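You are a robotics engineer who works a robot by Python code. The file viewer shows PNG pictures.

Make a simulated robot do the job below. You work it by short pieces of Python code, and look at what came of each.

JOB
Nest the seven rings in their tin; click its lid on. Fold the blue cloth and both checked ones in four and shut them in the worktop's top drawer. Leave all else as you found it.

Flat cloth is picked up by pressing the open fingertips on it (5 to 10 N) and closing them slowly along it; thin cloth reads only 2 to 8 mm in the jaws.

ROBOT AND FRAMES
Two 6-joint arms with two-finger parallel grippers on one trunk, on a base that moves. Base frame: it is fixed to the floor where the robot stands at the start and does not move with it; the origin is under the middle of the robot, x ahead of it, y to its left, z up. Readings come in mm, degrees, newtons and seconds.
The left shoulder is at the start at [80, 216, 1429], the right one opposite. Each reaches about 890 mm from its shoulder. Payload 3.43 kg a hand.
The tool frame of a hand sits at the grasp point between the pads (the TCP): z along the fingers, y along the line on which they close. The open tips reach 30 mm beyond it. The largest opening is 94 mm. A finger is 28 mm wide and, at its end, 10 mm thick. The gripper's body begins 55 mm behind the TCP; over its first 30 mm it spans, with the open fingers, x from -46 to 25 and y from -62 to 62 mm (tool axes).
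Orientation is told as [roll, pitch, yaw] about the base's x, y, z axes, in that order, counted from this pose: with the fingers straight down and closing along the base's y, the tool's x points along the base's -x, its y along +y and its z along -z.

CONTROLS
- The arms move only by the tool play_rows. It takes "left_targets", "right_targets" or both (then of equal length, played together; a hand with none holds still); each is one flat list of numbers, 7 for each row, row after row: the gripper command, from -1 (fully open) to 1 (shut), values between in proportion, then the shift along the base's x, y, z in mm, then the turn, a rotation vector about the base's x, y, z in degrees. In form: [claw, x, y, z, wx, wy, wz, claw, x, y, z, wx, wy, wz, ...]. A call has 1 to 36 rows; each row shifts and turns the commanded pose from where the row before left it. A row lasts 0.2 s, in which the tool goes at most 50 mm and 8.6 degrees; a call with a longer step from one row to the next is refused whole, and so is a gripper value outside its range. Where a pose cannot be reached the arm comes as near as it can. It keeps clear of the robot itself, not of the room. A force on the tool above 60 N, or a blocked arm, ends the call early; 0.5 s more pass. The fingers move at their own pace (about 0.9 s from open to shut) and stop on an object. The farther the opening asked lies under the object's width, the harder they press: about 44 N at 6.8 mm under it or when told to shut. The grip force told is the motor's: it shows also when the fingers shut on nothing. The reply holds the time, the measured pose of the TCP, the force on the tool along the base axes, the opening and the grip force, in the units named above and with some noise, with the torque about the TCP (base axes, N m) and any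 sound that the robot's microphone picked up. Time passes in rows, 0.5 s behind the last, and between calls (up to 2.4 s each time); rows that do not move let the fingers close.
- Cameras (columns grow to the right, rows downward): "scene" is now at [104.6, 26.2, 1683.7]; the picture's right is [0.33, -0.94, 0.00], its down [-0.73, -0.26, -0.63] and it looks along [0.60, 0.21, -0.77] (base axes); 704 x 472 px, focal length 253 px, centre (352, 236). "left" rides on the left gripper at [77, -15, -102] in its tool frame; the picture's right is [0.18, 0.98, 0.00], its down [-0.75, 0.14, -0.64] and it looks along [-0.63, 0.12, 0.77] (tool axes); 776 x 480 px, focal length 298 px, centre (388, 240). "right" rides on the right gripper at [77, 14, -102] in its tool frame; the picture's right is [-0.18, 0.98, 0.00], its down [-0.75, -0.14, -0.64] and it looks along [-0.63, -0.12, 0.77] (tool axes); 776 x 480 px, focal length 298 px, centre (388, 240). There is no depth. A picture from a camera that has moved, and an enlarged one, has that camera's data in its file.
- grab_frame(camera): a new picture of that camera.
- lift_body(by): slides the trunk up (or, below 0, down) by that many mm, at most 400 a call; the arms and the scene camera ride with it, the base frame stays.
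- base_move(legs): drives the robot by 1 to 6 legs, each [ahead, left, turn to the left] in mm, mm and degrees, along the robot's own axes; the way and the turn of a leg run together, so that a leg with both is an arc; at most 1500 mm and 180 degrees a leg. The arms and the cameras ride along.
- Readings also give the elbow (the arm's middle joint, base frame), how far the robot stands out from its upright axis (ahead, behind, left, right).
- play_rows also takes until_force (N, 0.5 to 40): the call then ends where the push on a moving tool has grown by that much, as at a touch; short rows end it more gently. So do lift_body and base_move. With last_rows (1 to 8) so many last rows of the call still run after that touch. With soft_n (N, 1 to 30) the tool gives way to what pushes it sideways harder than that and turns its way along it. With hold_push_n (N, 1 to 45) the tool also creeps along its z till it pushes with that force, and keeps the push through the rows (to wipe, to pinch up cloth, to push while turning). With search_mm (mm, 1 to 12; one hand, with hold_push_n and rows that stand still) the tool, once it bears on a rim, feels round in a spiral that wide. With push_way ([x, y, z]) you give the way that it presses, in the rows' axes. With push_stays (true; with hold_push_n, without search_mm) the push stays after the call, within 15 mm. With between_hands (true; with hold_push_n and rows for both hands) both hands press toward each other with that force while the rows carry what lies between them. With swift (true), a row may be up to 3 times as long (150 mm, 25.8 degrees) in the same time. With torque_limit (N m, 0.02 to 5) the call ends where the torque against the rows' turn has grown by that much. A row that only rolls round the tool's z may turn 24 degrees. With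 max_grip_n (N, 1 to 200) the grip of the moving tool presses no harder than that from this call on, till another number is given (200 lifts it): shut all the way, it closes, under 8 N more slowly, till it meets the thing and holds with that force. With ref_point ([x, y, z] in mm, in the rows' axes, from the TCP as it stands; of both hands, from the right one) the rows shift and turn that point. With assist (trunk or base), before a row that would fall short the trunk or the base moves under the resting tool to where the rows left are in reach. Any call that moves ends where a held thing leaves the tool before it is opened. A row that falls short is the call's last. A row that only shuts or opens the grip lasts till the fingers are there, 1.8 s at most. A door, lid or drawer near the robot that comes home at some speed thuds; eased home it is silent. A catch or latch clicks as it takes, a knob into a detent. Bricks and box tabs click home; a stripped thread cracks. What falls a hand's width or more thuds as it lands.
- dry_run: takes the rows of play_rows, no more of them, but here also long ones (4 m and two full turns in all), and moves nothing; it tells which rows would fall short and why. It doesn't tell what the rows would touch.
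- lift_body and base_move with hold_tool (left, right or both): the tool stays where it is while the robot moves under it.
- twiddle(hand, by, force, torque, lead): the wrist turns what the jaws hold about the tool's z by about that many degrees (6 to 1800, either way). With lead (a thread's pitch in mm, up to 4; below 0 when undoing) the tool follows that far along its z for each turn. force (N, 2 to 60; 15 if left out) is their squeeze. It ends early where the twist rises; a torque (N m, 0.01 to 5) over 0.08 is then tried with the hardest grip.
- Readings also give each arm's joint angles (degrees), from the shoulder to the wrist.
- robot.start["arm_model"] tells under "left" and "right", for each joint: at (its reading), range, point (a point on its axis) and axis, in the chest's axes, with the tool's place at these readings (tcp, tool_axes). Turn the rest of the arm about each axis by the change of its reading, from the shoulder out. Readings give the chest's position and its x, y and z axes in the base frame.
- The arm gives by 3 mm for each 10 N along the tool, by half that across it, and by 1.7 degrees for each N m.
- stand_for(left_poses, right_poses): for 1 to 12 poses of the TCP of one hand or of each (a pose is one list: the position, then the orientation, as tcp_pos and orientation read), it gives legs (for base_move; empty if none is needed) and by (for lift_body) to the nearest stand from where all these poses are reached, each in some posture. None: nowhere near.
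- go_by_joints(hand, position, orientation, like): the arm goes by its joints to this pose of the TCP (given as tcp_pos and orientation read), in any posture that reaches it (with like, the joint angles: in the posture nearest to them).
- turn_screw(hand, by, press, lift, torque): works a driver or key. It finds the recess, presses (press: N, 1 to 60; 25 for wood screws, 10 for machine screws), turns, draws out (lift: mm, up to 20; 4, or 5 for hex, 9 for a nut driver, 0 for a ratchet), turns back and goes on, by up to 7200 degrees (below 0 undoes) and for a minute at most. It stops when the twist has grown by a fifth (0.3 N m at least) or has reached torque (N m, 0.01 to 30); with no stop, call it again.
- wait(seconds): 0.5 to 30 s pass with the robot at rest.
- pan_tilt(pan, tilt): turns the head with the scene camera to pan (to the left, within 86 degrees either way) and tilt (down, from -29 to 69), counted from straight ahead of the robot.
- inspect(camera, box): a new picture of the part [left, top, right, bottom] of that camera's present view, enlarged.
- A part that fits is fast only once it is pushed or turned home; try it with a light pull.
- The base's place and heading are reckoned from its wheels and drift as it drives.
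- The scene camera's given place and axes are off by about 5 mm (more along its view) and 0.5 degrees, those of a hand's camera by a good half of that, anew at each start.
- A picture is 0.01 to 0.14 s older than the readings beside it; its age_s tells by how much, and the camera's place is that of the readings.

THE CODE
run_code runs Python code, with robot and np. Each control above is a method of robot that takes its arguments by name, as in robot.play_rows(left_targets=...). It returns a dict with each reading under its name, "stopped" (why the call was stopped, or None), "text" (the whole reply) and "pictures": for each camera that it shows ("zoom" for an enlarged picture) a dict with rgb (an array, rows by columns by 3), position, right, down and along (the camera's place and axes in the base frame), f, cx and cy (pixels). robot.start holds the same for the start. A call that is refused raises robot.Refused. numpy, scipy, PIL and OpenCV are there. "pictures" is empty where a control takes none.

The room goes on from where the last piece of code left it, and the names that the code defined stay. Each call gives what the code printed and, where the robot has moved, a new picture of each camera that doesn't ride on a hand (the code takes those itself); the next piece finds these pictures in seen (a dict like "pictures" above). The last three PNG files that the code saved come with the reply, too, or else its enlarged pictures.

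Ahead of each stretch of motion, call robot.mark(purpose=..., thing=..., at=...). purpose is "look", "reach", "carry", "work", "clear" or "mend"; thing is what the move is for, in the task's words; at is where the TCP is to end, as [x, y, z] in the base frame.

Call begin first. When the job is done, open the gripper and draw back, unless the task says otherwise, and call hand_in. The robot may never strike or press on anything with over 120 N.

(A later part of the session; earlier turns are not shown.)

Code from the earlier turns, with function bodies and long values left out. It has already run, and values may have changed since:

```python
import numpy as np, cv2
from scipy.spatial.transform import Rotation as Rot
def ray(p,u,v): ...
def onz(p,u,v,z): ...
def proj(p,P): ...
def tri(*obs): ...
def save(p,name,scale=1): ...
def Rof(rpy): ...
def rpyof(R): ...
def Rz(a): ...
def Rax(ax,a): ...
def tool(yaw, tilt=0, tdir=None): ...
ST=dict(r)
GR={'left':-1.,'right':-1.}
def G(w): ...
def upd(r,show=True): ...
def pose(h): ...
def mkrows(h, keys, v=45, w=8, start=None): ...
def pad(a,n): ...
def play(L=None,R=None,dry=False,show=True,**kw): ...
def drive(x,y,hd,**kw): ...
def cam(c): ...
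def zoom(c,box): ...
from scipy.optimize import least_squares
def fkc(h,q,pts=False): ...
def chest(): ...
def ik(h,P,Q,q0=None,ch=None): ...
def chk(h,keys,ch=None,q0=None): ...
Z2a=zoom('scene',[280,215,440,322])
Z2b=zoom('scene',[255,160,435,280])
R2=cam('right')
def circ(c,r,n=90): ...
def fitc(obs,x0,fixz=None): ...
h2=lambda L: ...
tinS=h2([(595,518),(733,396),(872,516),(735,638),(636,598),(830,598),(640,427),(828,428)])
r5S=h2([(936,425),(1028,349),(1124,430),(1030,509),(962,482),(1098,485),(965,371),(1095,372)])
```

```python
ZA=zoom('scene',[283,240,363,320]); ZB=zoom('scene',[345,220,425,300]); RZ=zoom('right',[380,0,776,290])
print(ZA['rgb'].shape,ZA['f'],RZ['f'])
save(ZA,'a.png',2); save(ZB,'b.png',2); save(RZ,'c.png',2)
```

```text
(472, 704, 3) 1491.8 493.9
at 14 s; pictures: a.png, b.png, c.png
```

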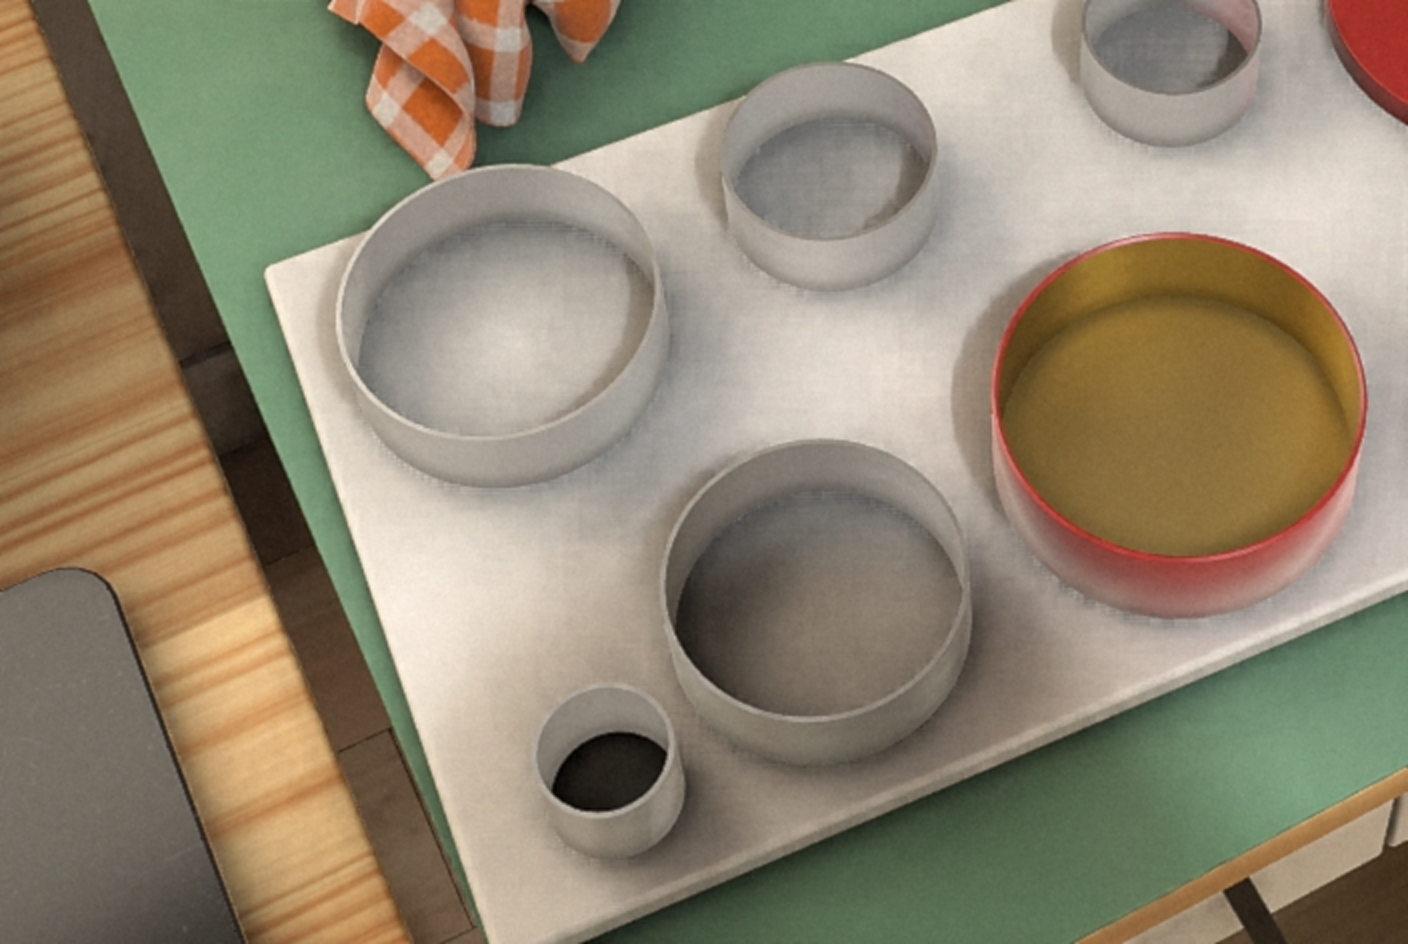

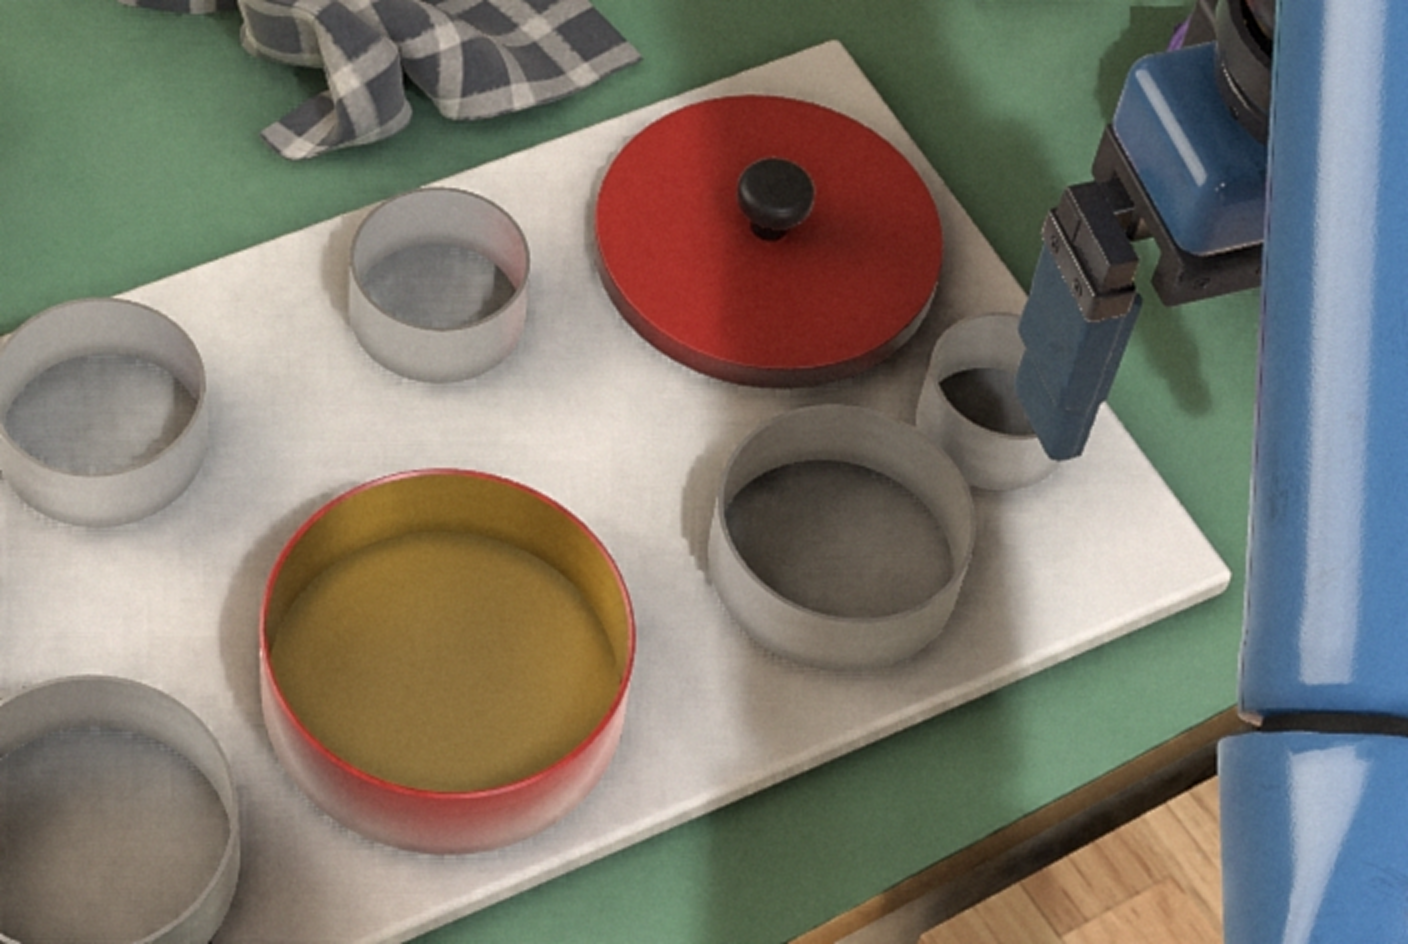

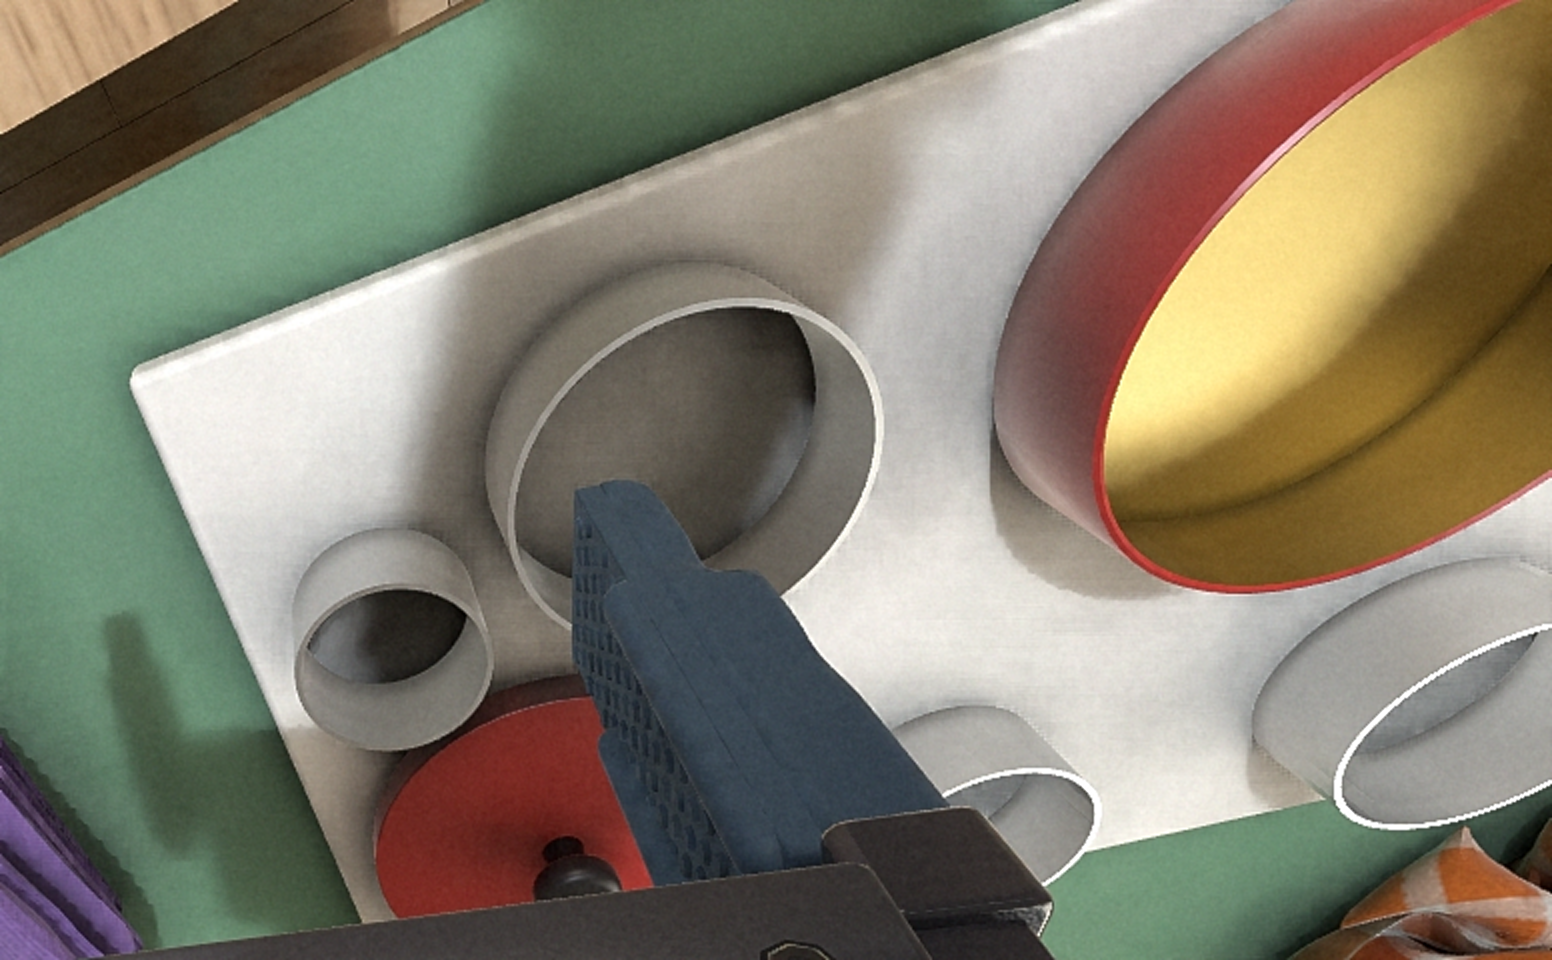

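```python
PS={'r7':(ZA,h2([(340,322),(520,165),(660,285),(478,437),(375,398),(600,390),(400,205),(615,197)])),
'r6':(ZA,h2([(663,590),(822,440),(966,575),(812,719),(705,680),(925,678),(710,483),(925,480)])),
'r1':(ZA,h2([(537,755),(612,686),(676,745),(603,812),(555,795),(660,788),(560,706),(660,706)])),
'r4':(ZA,h2([(722,160),(832,63),(935,143),(822,239),(750,214),(905,207),(755,92),(905,88)])),
'r3':(ZB,h2([(350,260),(440,188),(528,260),(440,329),(375,310),(505,308),(378,208),(502,208)])),
'r5':(ZB,h2([(721,500),(840,405),(972,520),(852,618),(760,580),(942,587),(758,430),(930,438)])),
'tin':(ZB,h2([(264,630),(442,471),(633,632),(450,795),(320,747),(585,740),(320,515),(575,520)])),
'lid':(ZB,h2([(598,212),(752,96),(941,245),(785,368),(655,318),(900,328),(640,132),(880,142)]))}
PH={'r5':(RZ,h2([(511,520),(545,410),(630,330),(740,302),(840,335),(879,420),(850,520),(790,590),(545,605)])),
'tin':(RZ,h2([(1100,470),(1125,350),(1200,238),(1330,110),(1480,15),(1130,550),(1240,589),(1400,556),(1530,487)])),
'r2':(RZ,h2([(297,665),(330,606),(395,587),(460,608),(491,665),(460,728),(390,750),(325,725)])),
'r4':(RZ,h2([(1337,790),(1375,725),(1450,667),(1540,628),(1400,827),(1480,814),(1545,790)])),
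'r3':(RZ,h2([(950,793),(1030,771),(1080,783),(1098,820),(1075,862)])),
'lid':(RZ,h2([(377,860),(400,790),(460,740),(560,702),(395,912)]))}
init=dict(r7=[407,1028,935,50],r6=[461,900,935,45],r1=[387,875,935,20],r4=[523,1038,935,33],r3=[641,1037,935,28],r5=[714,896,935,39],tin=[581,908,946,56],lid=[756,1015,915,58],r2=[791,922,935,24])
for k in PH:
    if k in PS: print(k,'both',fitc([PS[k],PH[k]],init[k]))
for k in init:
    z=init[k][2]
    print(k,'S',fitc([PS[k]],init[k],z) if k in PS else '', 'H',fitc([PH[k]],init[k],z) if k in PH else '')
# bottoms
print('r5 bottom', fitc([(RZ,h2([(486,450),(530,345),(610,280),(700,261),(815,390),(790,480),(720,555)])),(ZB,h2([(710,555),(760,638),(840,667),(920,648),(815,461),(900,485)]))],[714,896,903,39]))
print('tin bottom', fitc([(RZ,h2([(995,410),(1040,265),(1140,125),(1270,12)])),(ZB,h2([(300,780),(370,835),(450,851),(540,828),(600,770)]))],[581,908,903,56]))
```

```text
r5 both (array([716. , 898.4, 935.6,  39.3]), np.float64(1.8))
tin both (array([580.7, 907.9, 945.6,  56. ]), np.float64(2.9))
r4 both (array([ 518.4, 1036.9,  939.4,   34.9]), np.float64(3.4))
r3 both (array([ 641.7, 1038.2,  937.8,   28.7]), np.float64(3.3))
lid both (array([ 758.8, 1017.2,  916.7,   58.3]), np.float64(3.0))
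r7 S (array([ 404.3, 1028.7,  935. ,   49.3]), np.float64(1.2)) H 
r6 S (array([459.3, 899.1, 935. ,  44.6]), np.float64(1.1)) H 
r1 S (array([386.1, 873.9, 935. ,  19.1]), np.float64(0.6)) H 
r4 S (array([ 518.5, 1037.8,  935. ,   34.3]), np.float64(0.4)) H (array([ 515.4, 1044.5,  935. ,   35.5]), np.float64(0.7))
r3 S (array([ 642. , 1038.5,  935. ,   29.7]), np.float64(0.8)) H (array([ 642.3, 1045.5,  935. ,   30.1]), np.float64(0.2))
r5 S (array([716.1, 897.4, 935. ,  39.1]), np.float64(0.5)) H (array([716.2, 900.2, 935. ,  39.9]), np.float64(0.5))
tin S (array([580.2, 905.4, 946. ,  55.3]), np.float64(0.7)) H (array([582.2, 909.7, 946. ,  55.7]), np.float64(0.7))
lid S (array([ 758.6, 1016.8,  915. ,   58.5]), np.float64(1.5)) H (array([ 760.9, 1021.8,  915. ,   58.7]), np.float64(0.6))
r2 S  H (array([791.8, 924.6, 935. ,  24.9]), np.float64(1.2))
r5 bottom (array([715.3, 898.1, 904.5,  39.4]), np.float64(3.2))
tin bottom (array([580.8, 908.1, 912.9,  58.7]), np.float64(1.5))
at 14 s; pictures: none, as the robot has not moved
```

```python
RV=tool(90)
K=[([404.5,1031,1000],RV,G(58),11)]
chk('right',K+[([404.5,1031,950],RV)])
robot.mark(purpose='reach',thing='largest ring',at=[404.5,1031,952])
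play(R=K)
R3=cam('right'); save(R3,'a.png',2)
```

```text
r [404, 1031, 1000] q [-23, 43, 0, 46, 0, -89, 14] err 0.0 margin 26
r [404, 1031, 950] q [-23, 48, 0, 28, 0, -76, 14] err 0.0 margin 26
t=16.5 stop=None
 l p=[-69.9, 925.8, 1044.6] o=[0.3, -0.2, 80.7] F=[-0.4, -0.2, 1.4] w=94.0 g=0.1 q=[35, 16, 0, 99, 0, -115, -35]
 r p=[402.6, 1031.6, 999.6] o=[-0.3, 0.3, 89.9] F=[-0.1, -0.3, -0.1] w=58.0 g=0.1 q=[-24, 44, 0, 46, 0, -90, 14]
  right joints allow a turn about the tool's z of: [150.0, -180.0]
at 16 s; pictures: scene, a.png
```

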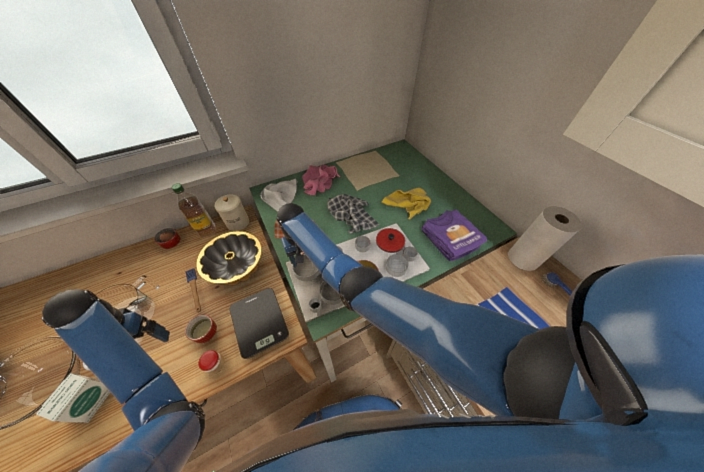

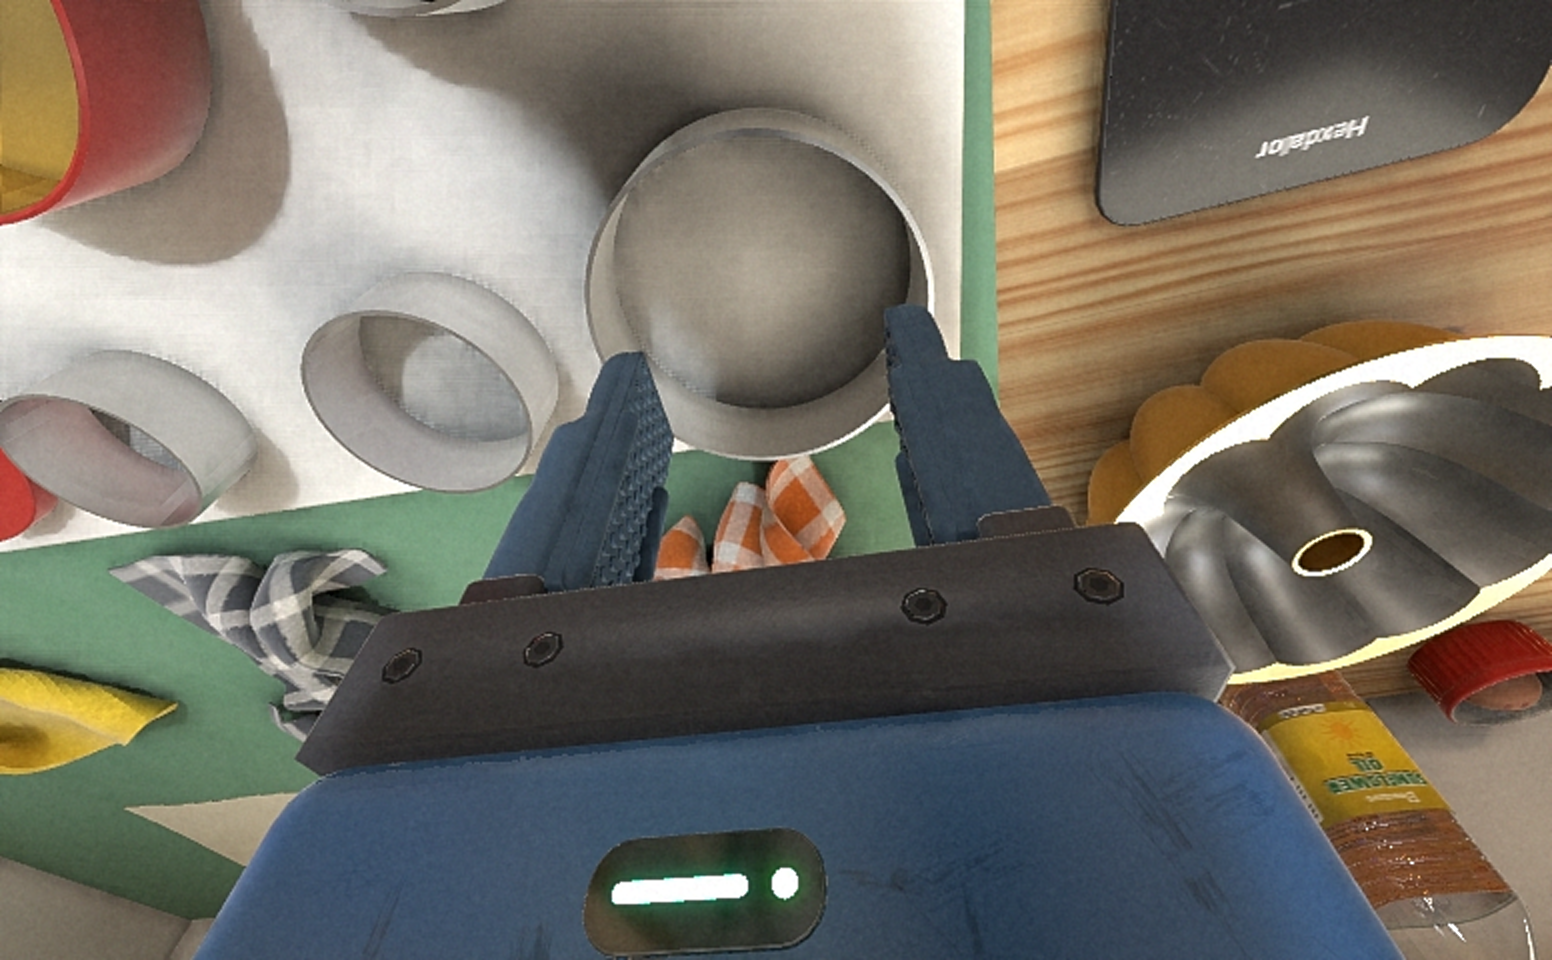

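```python
P3={'r7':(R3,h2([(587,290),(620,195),(690,141),(760,130),(850,160),(912,220),(931,285),(880,420),(820,450),(760,458),(700,450),(600,352)])),
'r4':(R3,h2([(302,365),(325,322),(380,311),(450,328),(505,375),(531,435),(505,480),(455,491),(380,471),(325,425)])),
'r3':(R3,h2([(40,396),(120,420),(178,462),(200,500),(160,526),(80,506),(20,466)])),
'tin':(R3,h2([(62,0),(80,70),(84,130),(65,190),(10,219)]))}
for k in P3:
    for z in ([932,936,940] if k!='tin' else [942,946,950]):
        print(k,fitc([P3[k]],init[k],z), fitc([PH[k]],init[k],z) if k in PH else '')
p,R=pose('right')
im=cv2.resize(R3['rgb'],None,fx=2,fy=2,interpolation=cv2.INTER_CUBIC)
for s in(-1,1):
    for x in(-14,14):
        for y in(29,39):
            u,v=proj(R3,p+R@np.array([x,s*y,30]))*2; cv2.circle(im,(int(u),int(v)),3,(255,0,0),-1)
save(im[250:600,500:1100],'a.png',2.5)
```

```text
r7 (array([ 408. , 1032.7,  932. ,   51.7]), np.float64(1.2)) 
r7 (array([ 407.5, 1030.9,  936. ,   50.5]), np.float64(1.2)) 
r7 (array([ 407. , 1029.1,  940. ,   49.3]), np.float64(1.1)) 
r4 (array([ 527.2, 1042. ,  932. ,   36. ]), np.float64(0.5)) (array([ 511.7, 1048.2,  932. ,   36. ]), np.float64(0.7))
r4 (array([ 523.9, 1040. ,  936. ,   35.1]), np.float64(0.5)) (array([ 516.6, 1043.3,  936. ,   35.3]), np.float64(0.7))
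r4 (array([ 520.6, 1037.9,  940. ,   34.3]), np.float64(0.5)) (array([ 521.4, 1038.4,  940. ,   34.7]), np.float64(0.7))
r3 (array([ 655.7, 1042.9,  932. ,   29.9]), np.float64(0.6)) (array([ 640.5, 1049.1,  932. ,   30.6]), np.float64(0.2))
r3 (array([ 649.4, 1040.9,  936. ,   29.2]), np.float64(0.5)) (array([ 643. , 1044.3,  936. ,   30. ]), np.float64(0.2))
r3 (array([ 643. , 1038.8,  940. ,   28.5]), np.float64(0.5)) (array([ 645.4, 1039.4,  940. ,   29.4]), np.float64(0.2))
tin (array([591.2, 903.2, 942. ,  61.2]), np.float64(0.5)) (array([578.4, 912.2, 942. ,  56.8]), np.float64(0.7))
tin (array([586.1, 904.5, 946. ,  59.7]), np.float64(0.4)) (array([582.2, 909.7, 946. ,  55.7]), np.float64(0.7))
tin (array([581. , 905.9, 950. ,  58.1]), np.float64(0.4)) (array([586. , 907.2, 950. ,  54.6]), np.float64(0.7))
at 16 s; pictures: a.png
```

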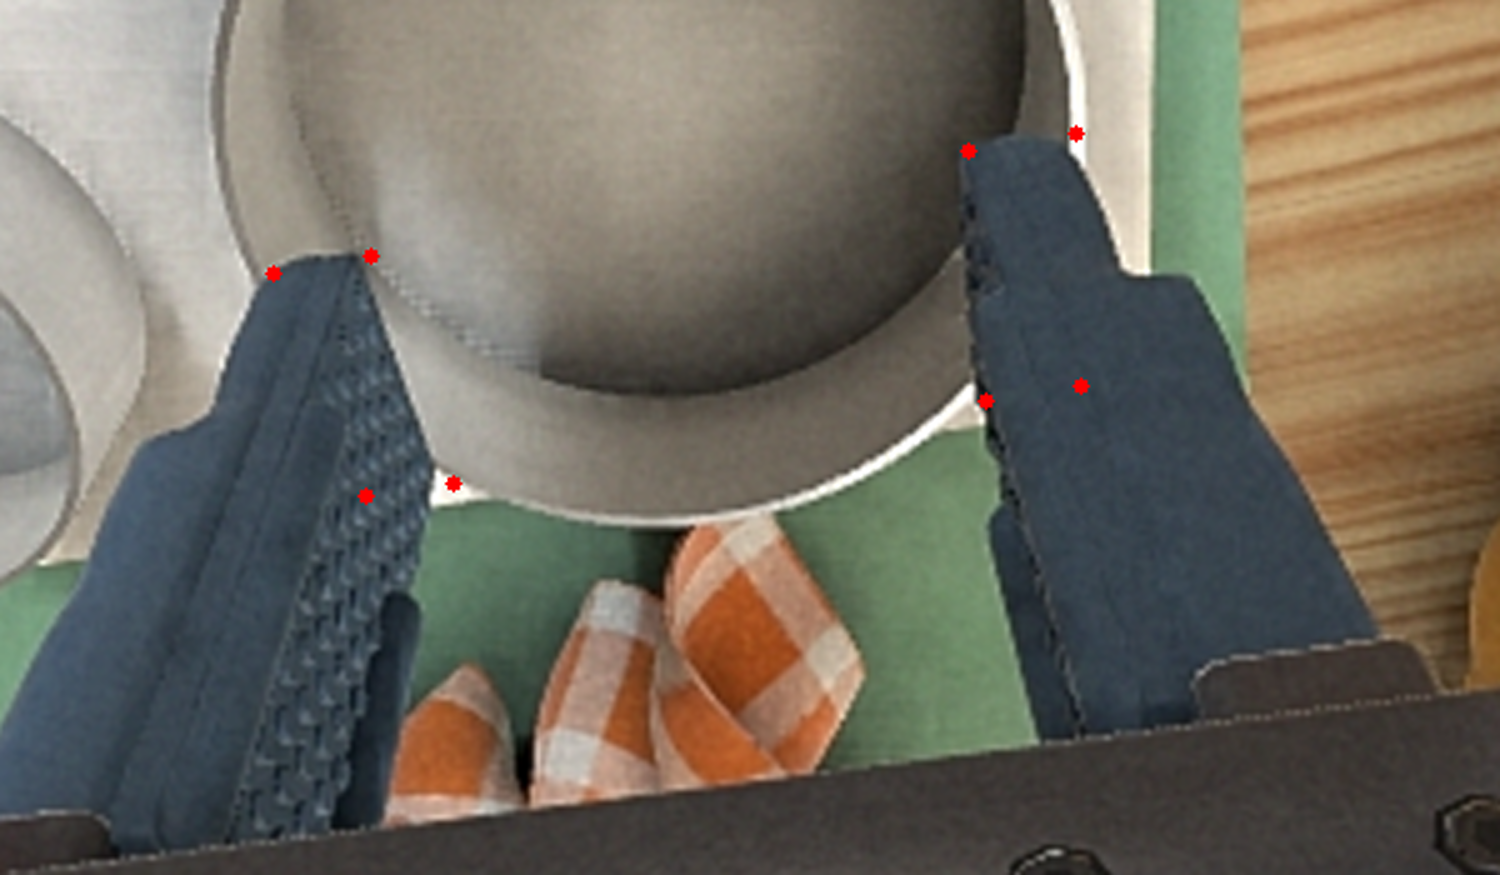

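```python
r=robot.grab_frame(camera='right'); print(r.keys()); print(r['text'][:400])
def intool(pic,u,v,h,x=14):
    p,R=pose(h); o,d=ray(pic,u,v); o=R.T@(o-p); d=R.T@d; return o+d*(x-o[0])/d[0]
print([intool(R3,(500+u/2.5)/2,(250+v/2.5)/2,'right').round(1) for u,v in [(965,150),(1065,145),(1120,272),(1190,280),(1250,400),(1375,635)]])
print([intool(R3,(500+u/2.5)/2,(250+v/2.5)/2,'right').round(1) for u,v in [(355,256),(272,275),(215,415),(143,445)]])
RING={7:(407.0,1029.3,50),6:(461.7,899.6,45),5:(717.7,897.7,40),4:(521,1038.2,35),3:(644.5,1039.2,30),2:(792,921.5,25),1:(388.5,874.4,20)}
TIN=np.array([583.5,907.])
wc=lambda R:2*np.sqrt((R-1.2)**2-14**2)-20
print({k:round(wc(v[2]),1) for k,v in RING.items()})
x,y,_=RING[7]
play(R=[([x,y,975],RV,G(58),2),([x,y,958],RV,G(58),2),(None,None,G(58),1),(None,None,G(80),3)])
R4=cam('right'); save(R4,'a.png',2)
```

```text
dict_keys(['stopped', 'text', 'taken', 'pictures'])
taken
[array([14. , 28.8, 30.5]), array([14. , 37.5, 27.9]), array([14. , 37.3,  4.2]), array([14. , 42. ,  1.3]), array([ 14. ,  41.8, -15.5]), array([ 14. ,  41.9, -39.5])]
[array([ 14. , -30.8,  30.6]), array([ 14. , -39.1,  29.6]), array([ 14. , -38.7,   4.9]), array([ 14. , -44.4,   1.9])]
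{7: np.float64(73.5), 6: np.float64(63.0), 5: np.float64(52.4), 4: np.float64(41.5), 3: np.float64(30.3), 2: np.float64(18.5), 1: np.float64(5.1)}
t=23.0 stop=None
 l p=[-69.0, 925.4, 1045.3] o=[0.4, -0.2, 80.7] F=[-0.9, -0.6, 1.2] w=94.0 g=0.0 q=[35, 16, 0, 99, 0, -115, -35]
 r p=[409.0, 1028.2, 958.8] o=[0.1, -0.4, 89.9] F=[0.3, 0.0, 2.0] w=73.3 g=0.1 q=[-23, 44, 0, 37, 0, -81, 14]
  right joints allow a turn about the tool's z of: [150.0, -180.0]
at 23 s; pictures: scene, a.png
```

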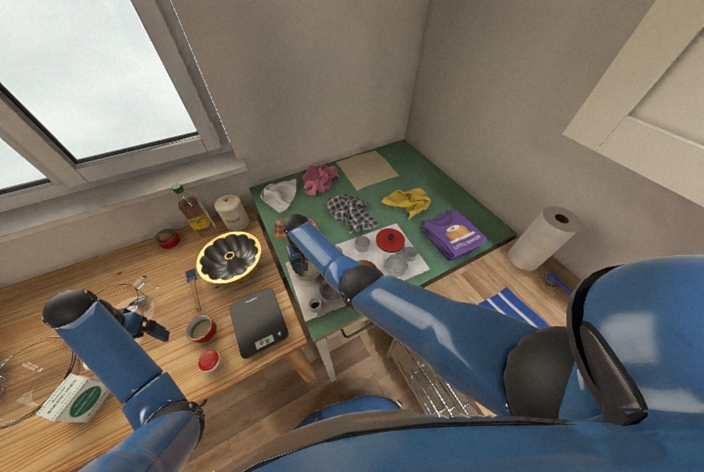

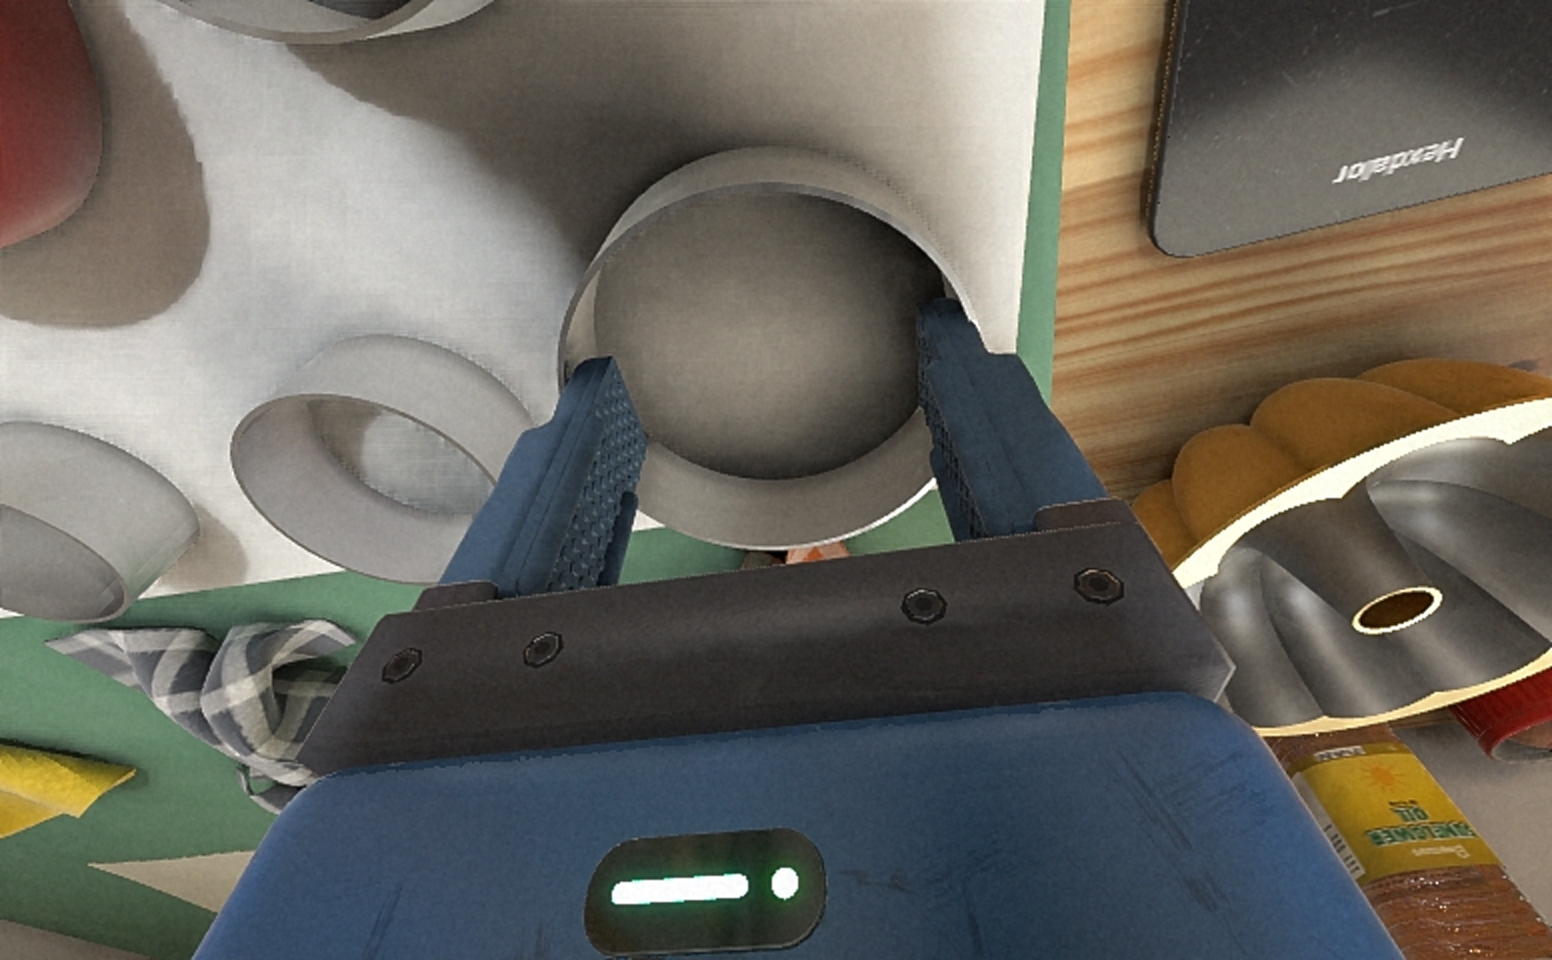

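```python
CMD={h:pose(h) for h in('left','right')}
def meas(h): return np.array(ST[h+'_tcp_pos'],float),Rof(ST[h+'_orientation'])
def pose(h):
    p,R=meas(h); c,Q=CMD[h]
    if np.linalg.norm(p-c)<4.5 and np.degrees(Rot.from_matrix(Q@R.T).magnitude())<2: return c.copy(),Q.copy()
    return p,R
def sync(*hs):
    for h in hs or('left','right'): CMD[h]=meas(h)
def play(L=None,R=None,dry=False,show=True,**kw):
    a={}
    if L is not None: a['left']=L if isinstance(L,np.ndarray) else mkrows('left',L)
    if R is not None: a['right']=R if isinstance(R,np.ndarray) else mkrows('right',R)
    n=max(len(x) for x in a.values()); a={h:pad(x,n) for h,x in a.items()}
    if dry:
        r=robot.dry_run(**{h+'_targets':x[:36].ravel().tolist() for h,x in a.items()}); print(n,'rows:',r['text']); return r
    for i in range(0,n,36):
        st={h:pose(h) for h in a}
        r=robot.play_rows(**{h+'_targets':x[i:i+36].ravel().tolist() for h,x in a.items()},**kw)
        for h,x in a.items():
            GR[h]=float(x[i:i+36][-1,0]); p,Q=st[h]
            for row in x[i:i+36]: p=p+row[1:4]; Q=Rot.from_rotvec(np.radians(row[4:7])).as_matrix()@Q
            CMD[h]=(p,Q)
        upd(r,show)
        if r['stopped'] or 'out of reach' in r['text'] or 'hold_push_n' in kw: sync(*a.keys())
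        if r['stopped'] or 'out of reach' in r['text']: break
    return r
robot.mark(purpose='carry',thing='largest ring into the tin',at=[583.5,907,960])
play(R=[([409,1028,975],RV,None,1),([415,1024,1008],RV,None,1),([450,1000,1016],RV,None,1),([570,916,1016],RV,None,4),([*TIN,1010],RV,None,1),(None,None,None,1)])
R5=cam('right'); save(R5,'a.png',2)
```

```text
t=25.6 stop=None
 l p=[-68.9, 925.4, 1045.3] o=[0.4, -0.2, 80.7] F=[-0.8, -0.6, 0.7] w=94.0 g=0.0 q=[35, 16, 0, 99, 0, -115, -35]
 r p=[583.7, 907.2, 1009.0] o=[0.3, 0.1, 90.4] F=[-1.1, 0.3, -0.3] w=73.4 g=0.1 q=[-5, 17, 0, 92, 0, -109, -5]
  right joints allow a turn about the tool's z of: [170.0, -160.0]
at 26 s; pictures: scene, a.png
```

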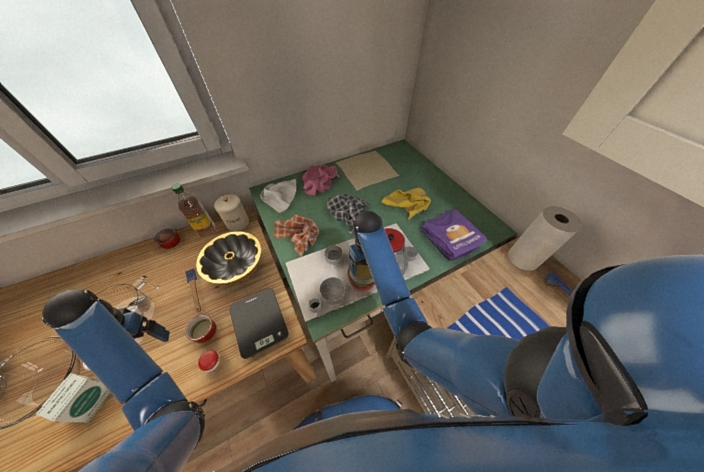

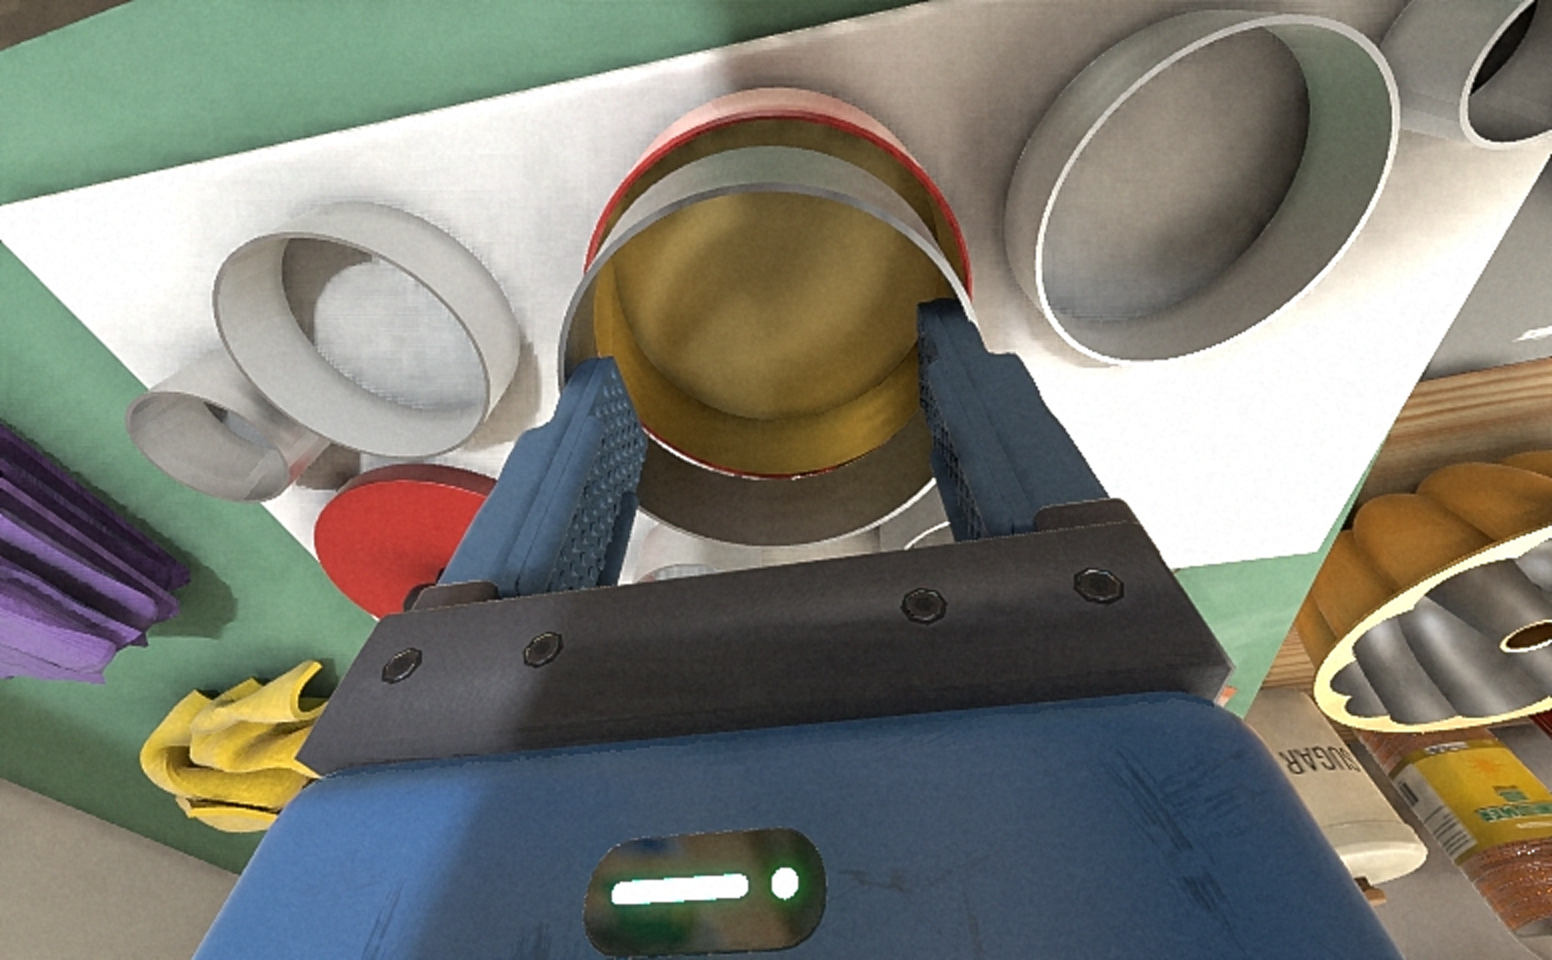

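```python
top=h2([(562,350),(590,272),(660,215),(770,187),(870,205),(935,250),(968,305),(900,510),(840,537),(770,547),(700,541),(650,520)])
for z in(986,989.7,993): print('held',fitc([(R5,top)],[583,907,990,50],z))
bot=h2([(650,186),(710,155),(770,146),(840,155),(900,188),(595,320),(650,438),(700,467),(770,480),(850,463),(910,418)])
for z in(952,956,960): print('heldbot',fitc([(R5,bot)],[583,907,990,50],z))
tn=h2([(589,265),(612,200),(680,138),(770,115),(860,133),(930,185),(968,270),(700,464),(770,477),(830,469)])
for z in(946,948.5,951): print('tin',fitc([(R5,tn)],[583,907,948,56],z))
P5={'r6':h2([(1039,280),(1070,160),(1160,65),(1280,19),(1370,50),(1395,120),(1360,225),(1270,320),(1140,361),(1065,335)]),
'r5':h2([(215,295),(240,246),(310,234),(400,262),(465,325),(488,400),(460,447),(400,457),(300,425),(235,355)]),
'r2':h2([(127,420),(165,391),(230,408),(285,455),(270,497),(235,500),(160,468)])}
for k in P5: print(k,fitc([(R5,P5[k])],init[k],939.5))
print('r5 2view',fitc([(R5,P5['r5']),PH['r5']],init['r5']),'r2',fitc([(R5,P5['r2']),PH['r2']],init['r2']),'tin',fitc([(R5,tn),PH['tin'],P3['tin']],init['tin']))
```

```text
held (array([585.8, 909.7, 986. ,  50.8]), np.float64(1.1))
held (array([585.4, 907.4, 989.7,  49.3]), np.float64(1.1))
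held (array([585. , 905.3, 993. ,  47.9]), np.float64(1.0))
heldbot (array([585.2, 910. , 952. ,  51.7]), np.float64(0.9))
heldbot (array([584.8, 908. , 956. ,  50.4]), np.float64(0.9))
heldbot (array([584.5, 906. , 960. ,  49.1]), np.float64(0.9))
tin (array([583.8, 909.6, 946. ,  56.2]), np.float64(0.6))
tin (array([583.6, 908.4, 948.5,  55.3]), np.float64(0.6))
tin (array([583.4, 907.2, 951. ,  54.5]), np.float64(0.6))
r6 (array([462.4, 901. , 939.5,  44.2]), np.float64(0.8))
r5 (array([716.8, 898.2, 939.5,  39.5]), np.float64(0.9))
r2 (array([790.6, 920.9, 939.5,  24.5]), np.float64(0.5))
r5 2view (array([717.3, 898.3, 938.9,  39.4]), np.float64(1.1)) r2 (array([791.4, 921.6, 938.9,  24.5]), np.float64(1.3)) tin (array([583.3, 908.9, 947.3,  55.6]), np.float64(1.1))
at 26 s; pictures: none, as the robot has not moved
```

```python
TIN=np.array([582.1,908.3])
RING={6:(460.9,900.7,45),5:(715.6,898.2,40),4:(519.6,1038.2,35),3:(643,1039.2,30),2:(789.6,921.3,25),1:(387.3,875.2,20)}
play(R=[([*TIN,1000],RV,None,1),([*TIN,968],RV,None,3),([*TIN,961.3],RV,None,1),(None,None,None,1),(None,None,G(62),2)],show=False)
R6=cam('right'); save(R6,'a.png',1.5)
x,y,_=RING[6]
robot.mark(purpose='reach',thing='second ring',at=[x,y,952])
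play(R=[([*TIN,992],RV,G(49),1),([TIN[0]-12,TIN[1],1000],RV,None,1),([x+12,y,998],RV,None,3),([x,y,988],RV,None,1),([x,y,984],RV,None,1),([x,y,952],RV,None,3),(None,None,G(70),3)])
R7=cam('right'); save(R7,'b.png',1.5)
```

```text
t=37.5 stop=None
 l p=[-69.0, 925.4, 1045.3] o=[0.4, -0.2, 80.7] F=[-0.8, -0.5, 0.6] w=94.0 g=0.1 q=[35, 16, 0, 99, 0, -115, -35]
 r p=[460.7, 900.8, 951.0] o=[0.2, 0.1, 90.3] F=[-0.6, 0.5, -0.8] w=63.6 g=0.1 q=[-20, 16, 0, 83, 0, -99, 11]
  right joints allow a turn about the tool's z of: [160.0, -180.0]
at 38 s; pictures: scene, a.png, b.png
```

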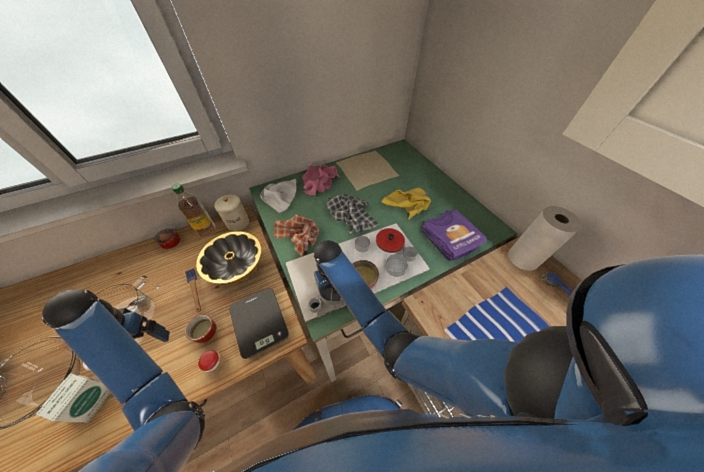

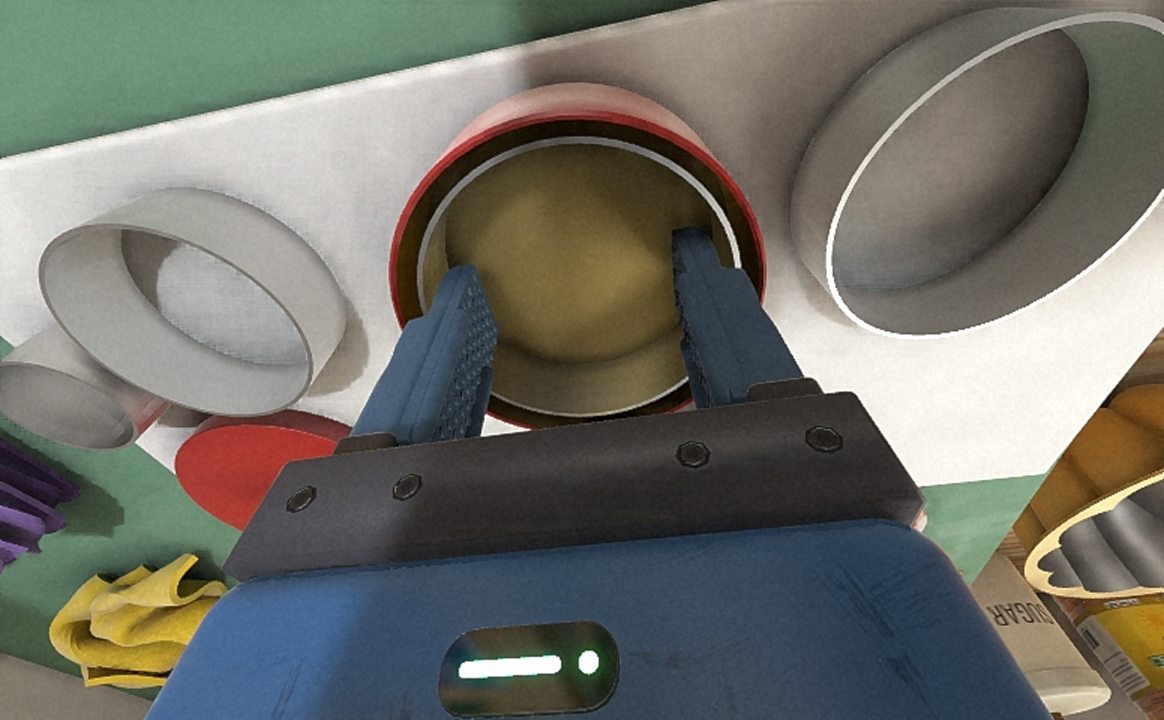

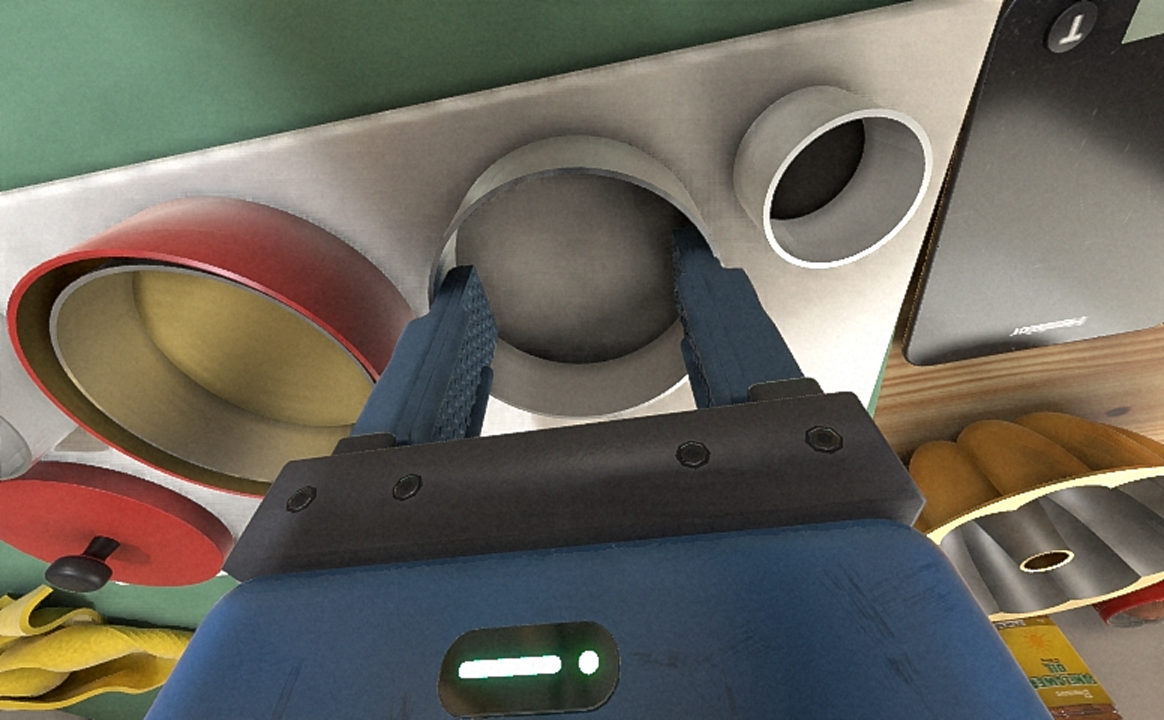

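```python
def hop(a,b,z,Rr=None,g=None,v=42):
    # eased travel from xy a to xy b at height z
    a=np.array(a[:2],float);b=np.array(b[:2],float);d=np.linalg.norm(b-a); n=max(3,int(np.ceil(d*np.pi/2/v/1.12)))
    return [([*(a+(b-a)*(1-np.cos(np.pi*i/n))/2),z],Rr,g,1) for i in range(1,n+1)]
def nest(k,zg=952):
    x,y,R=RING[k]
    robot.mark(purpose='carry',thing='ring into the tin',at=[*TIN,zg+2.3])
    K=[([x,y,zg+22],RV,None,1),([x,y,zg+52],RV,None,1)]+hop([x,y],TIN,zg+58,RV)+[([*TIN,zg+54],RV,None,1),([*TIN,zg+46],RV,None,1),([*TIN,zg+10],RV,None,3),([*TIN,zg+2.3],RV,None,1),(None,None,None,1),(None,None,G(max(0,wc(R)-9)),2)]
    return play(R=K)
def fetch(k,zg=952):
    x,y,R=RING[k]; g=G(max(0,wc(R)-13))
    robot.mark(purpose='reach',thing='next smaller ring',at=[x,y,zg])
    K=[([*TIN,985],RV,None,1)]+hop(TIN,[x,y],992,RV,g)+[([x,y,984],RV,None,1),([x,y,974],RV,None,1),([x,y,zg],RV,None,2),(None,None,G(wc(R)+7),3)]
    return play(R=K)
nest(6); save(cam('right'),'a.png')
fetch(5); save(cam('right'),'b.png')
```

```text
t=41.7 stop=None
 l p=[-68.9, 925.4, 1045.3] o=[0.4, -0.2, 80.7] F=[-0.9, -0.5, 0.6] w=94.0 g=0.0 q=[35, 16, 0, 99, 0, -115, -35]
 r p=[581.9, 908.6, 953.2] o=[0.1, 0.2, 90.3] F=[-0.2, 0.5, 0.2] w=53.4 g=0.0 q=[-5, 16, 0, 83, 0, -99, -5]
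  right joints allow a turn about the tool's z of: [170.0, -160.0]
t=49.2 stop=None
 l p=[-68.9, 925.4, 1045.3] o=[0.4, -0.2, 80.7] F=[-0.8, -0.2, 0.9] w=94.0 g=0.1 q=[35, 16, 0, 99, 0, -115, -35]
 r p=[716.0, 898.4, 951.3] o=[0.1, 0.3, 90.3] F=[-1.1, 1.6, -0.1] w=53.0 g=0.1 q=[12, 19, 0, 78, 0, -98, -21]
  right joints allow a turn about the tool's z of: [190.0, -150.0]
at 49 s; pictures: scene, a.png, b.png
```

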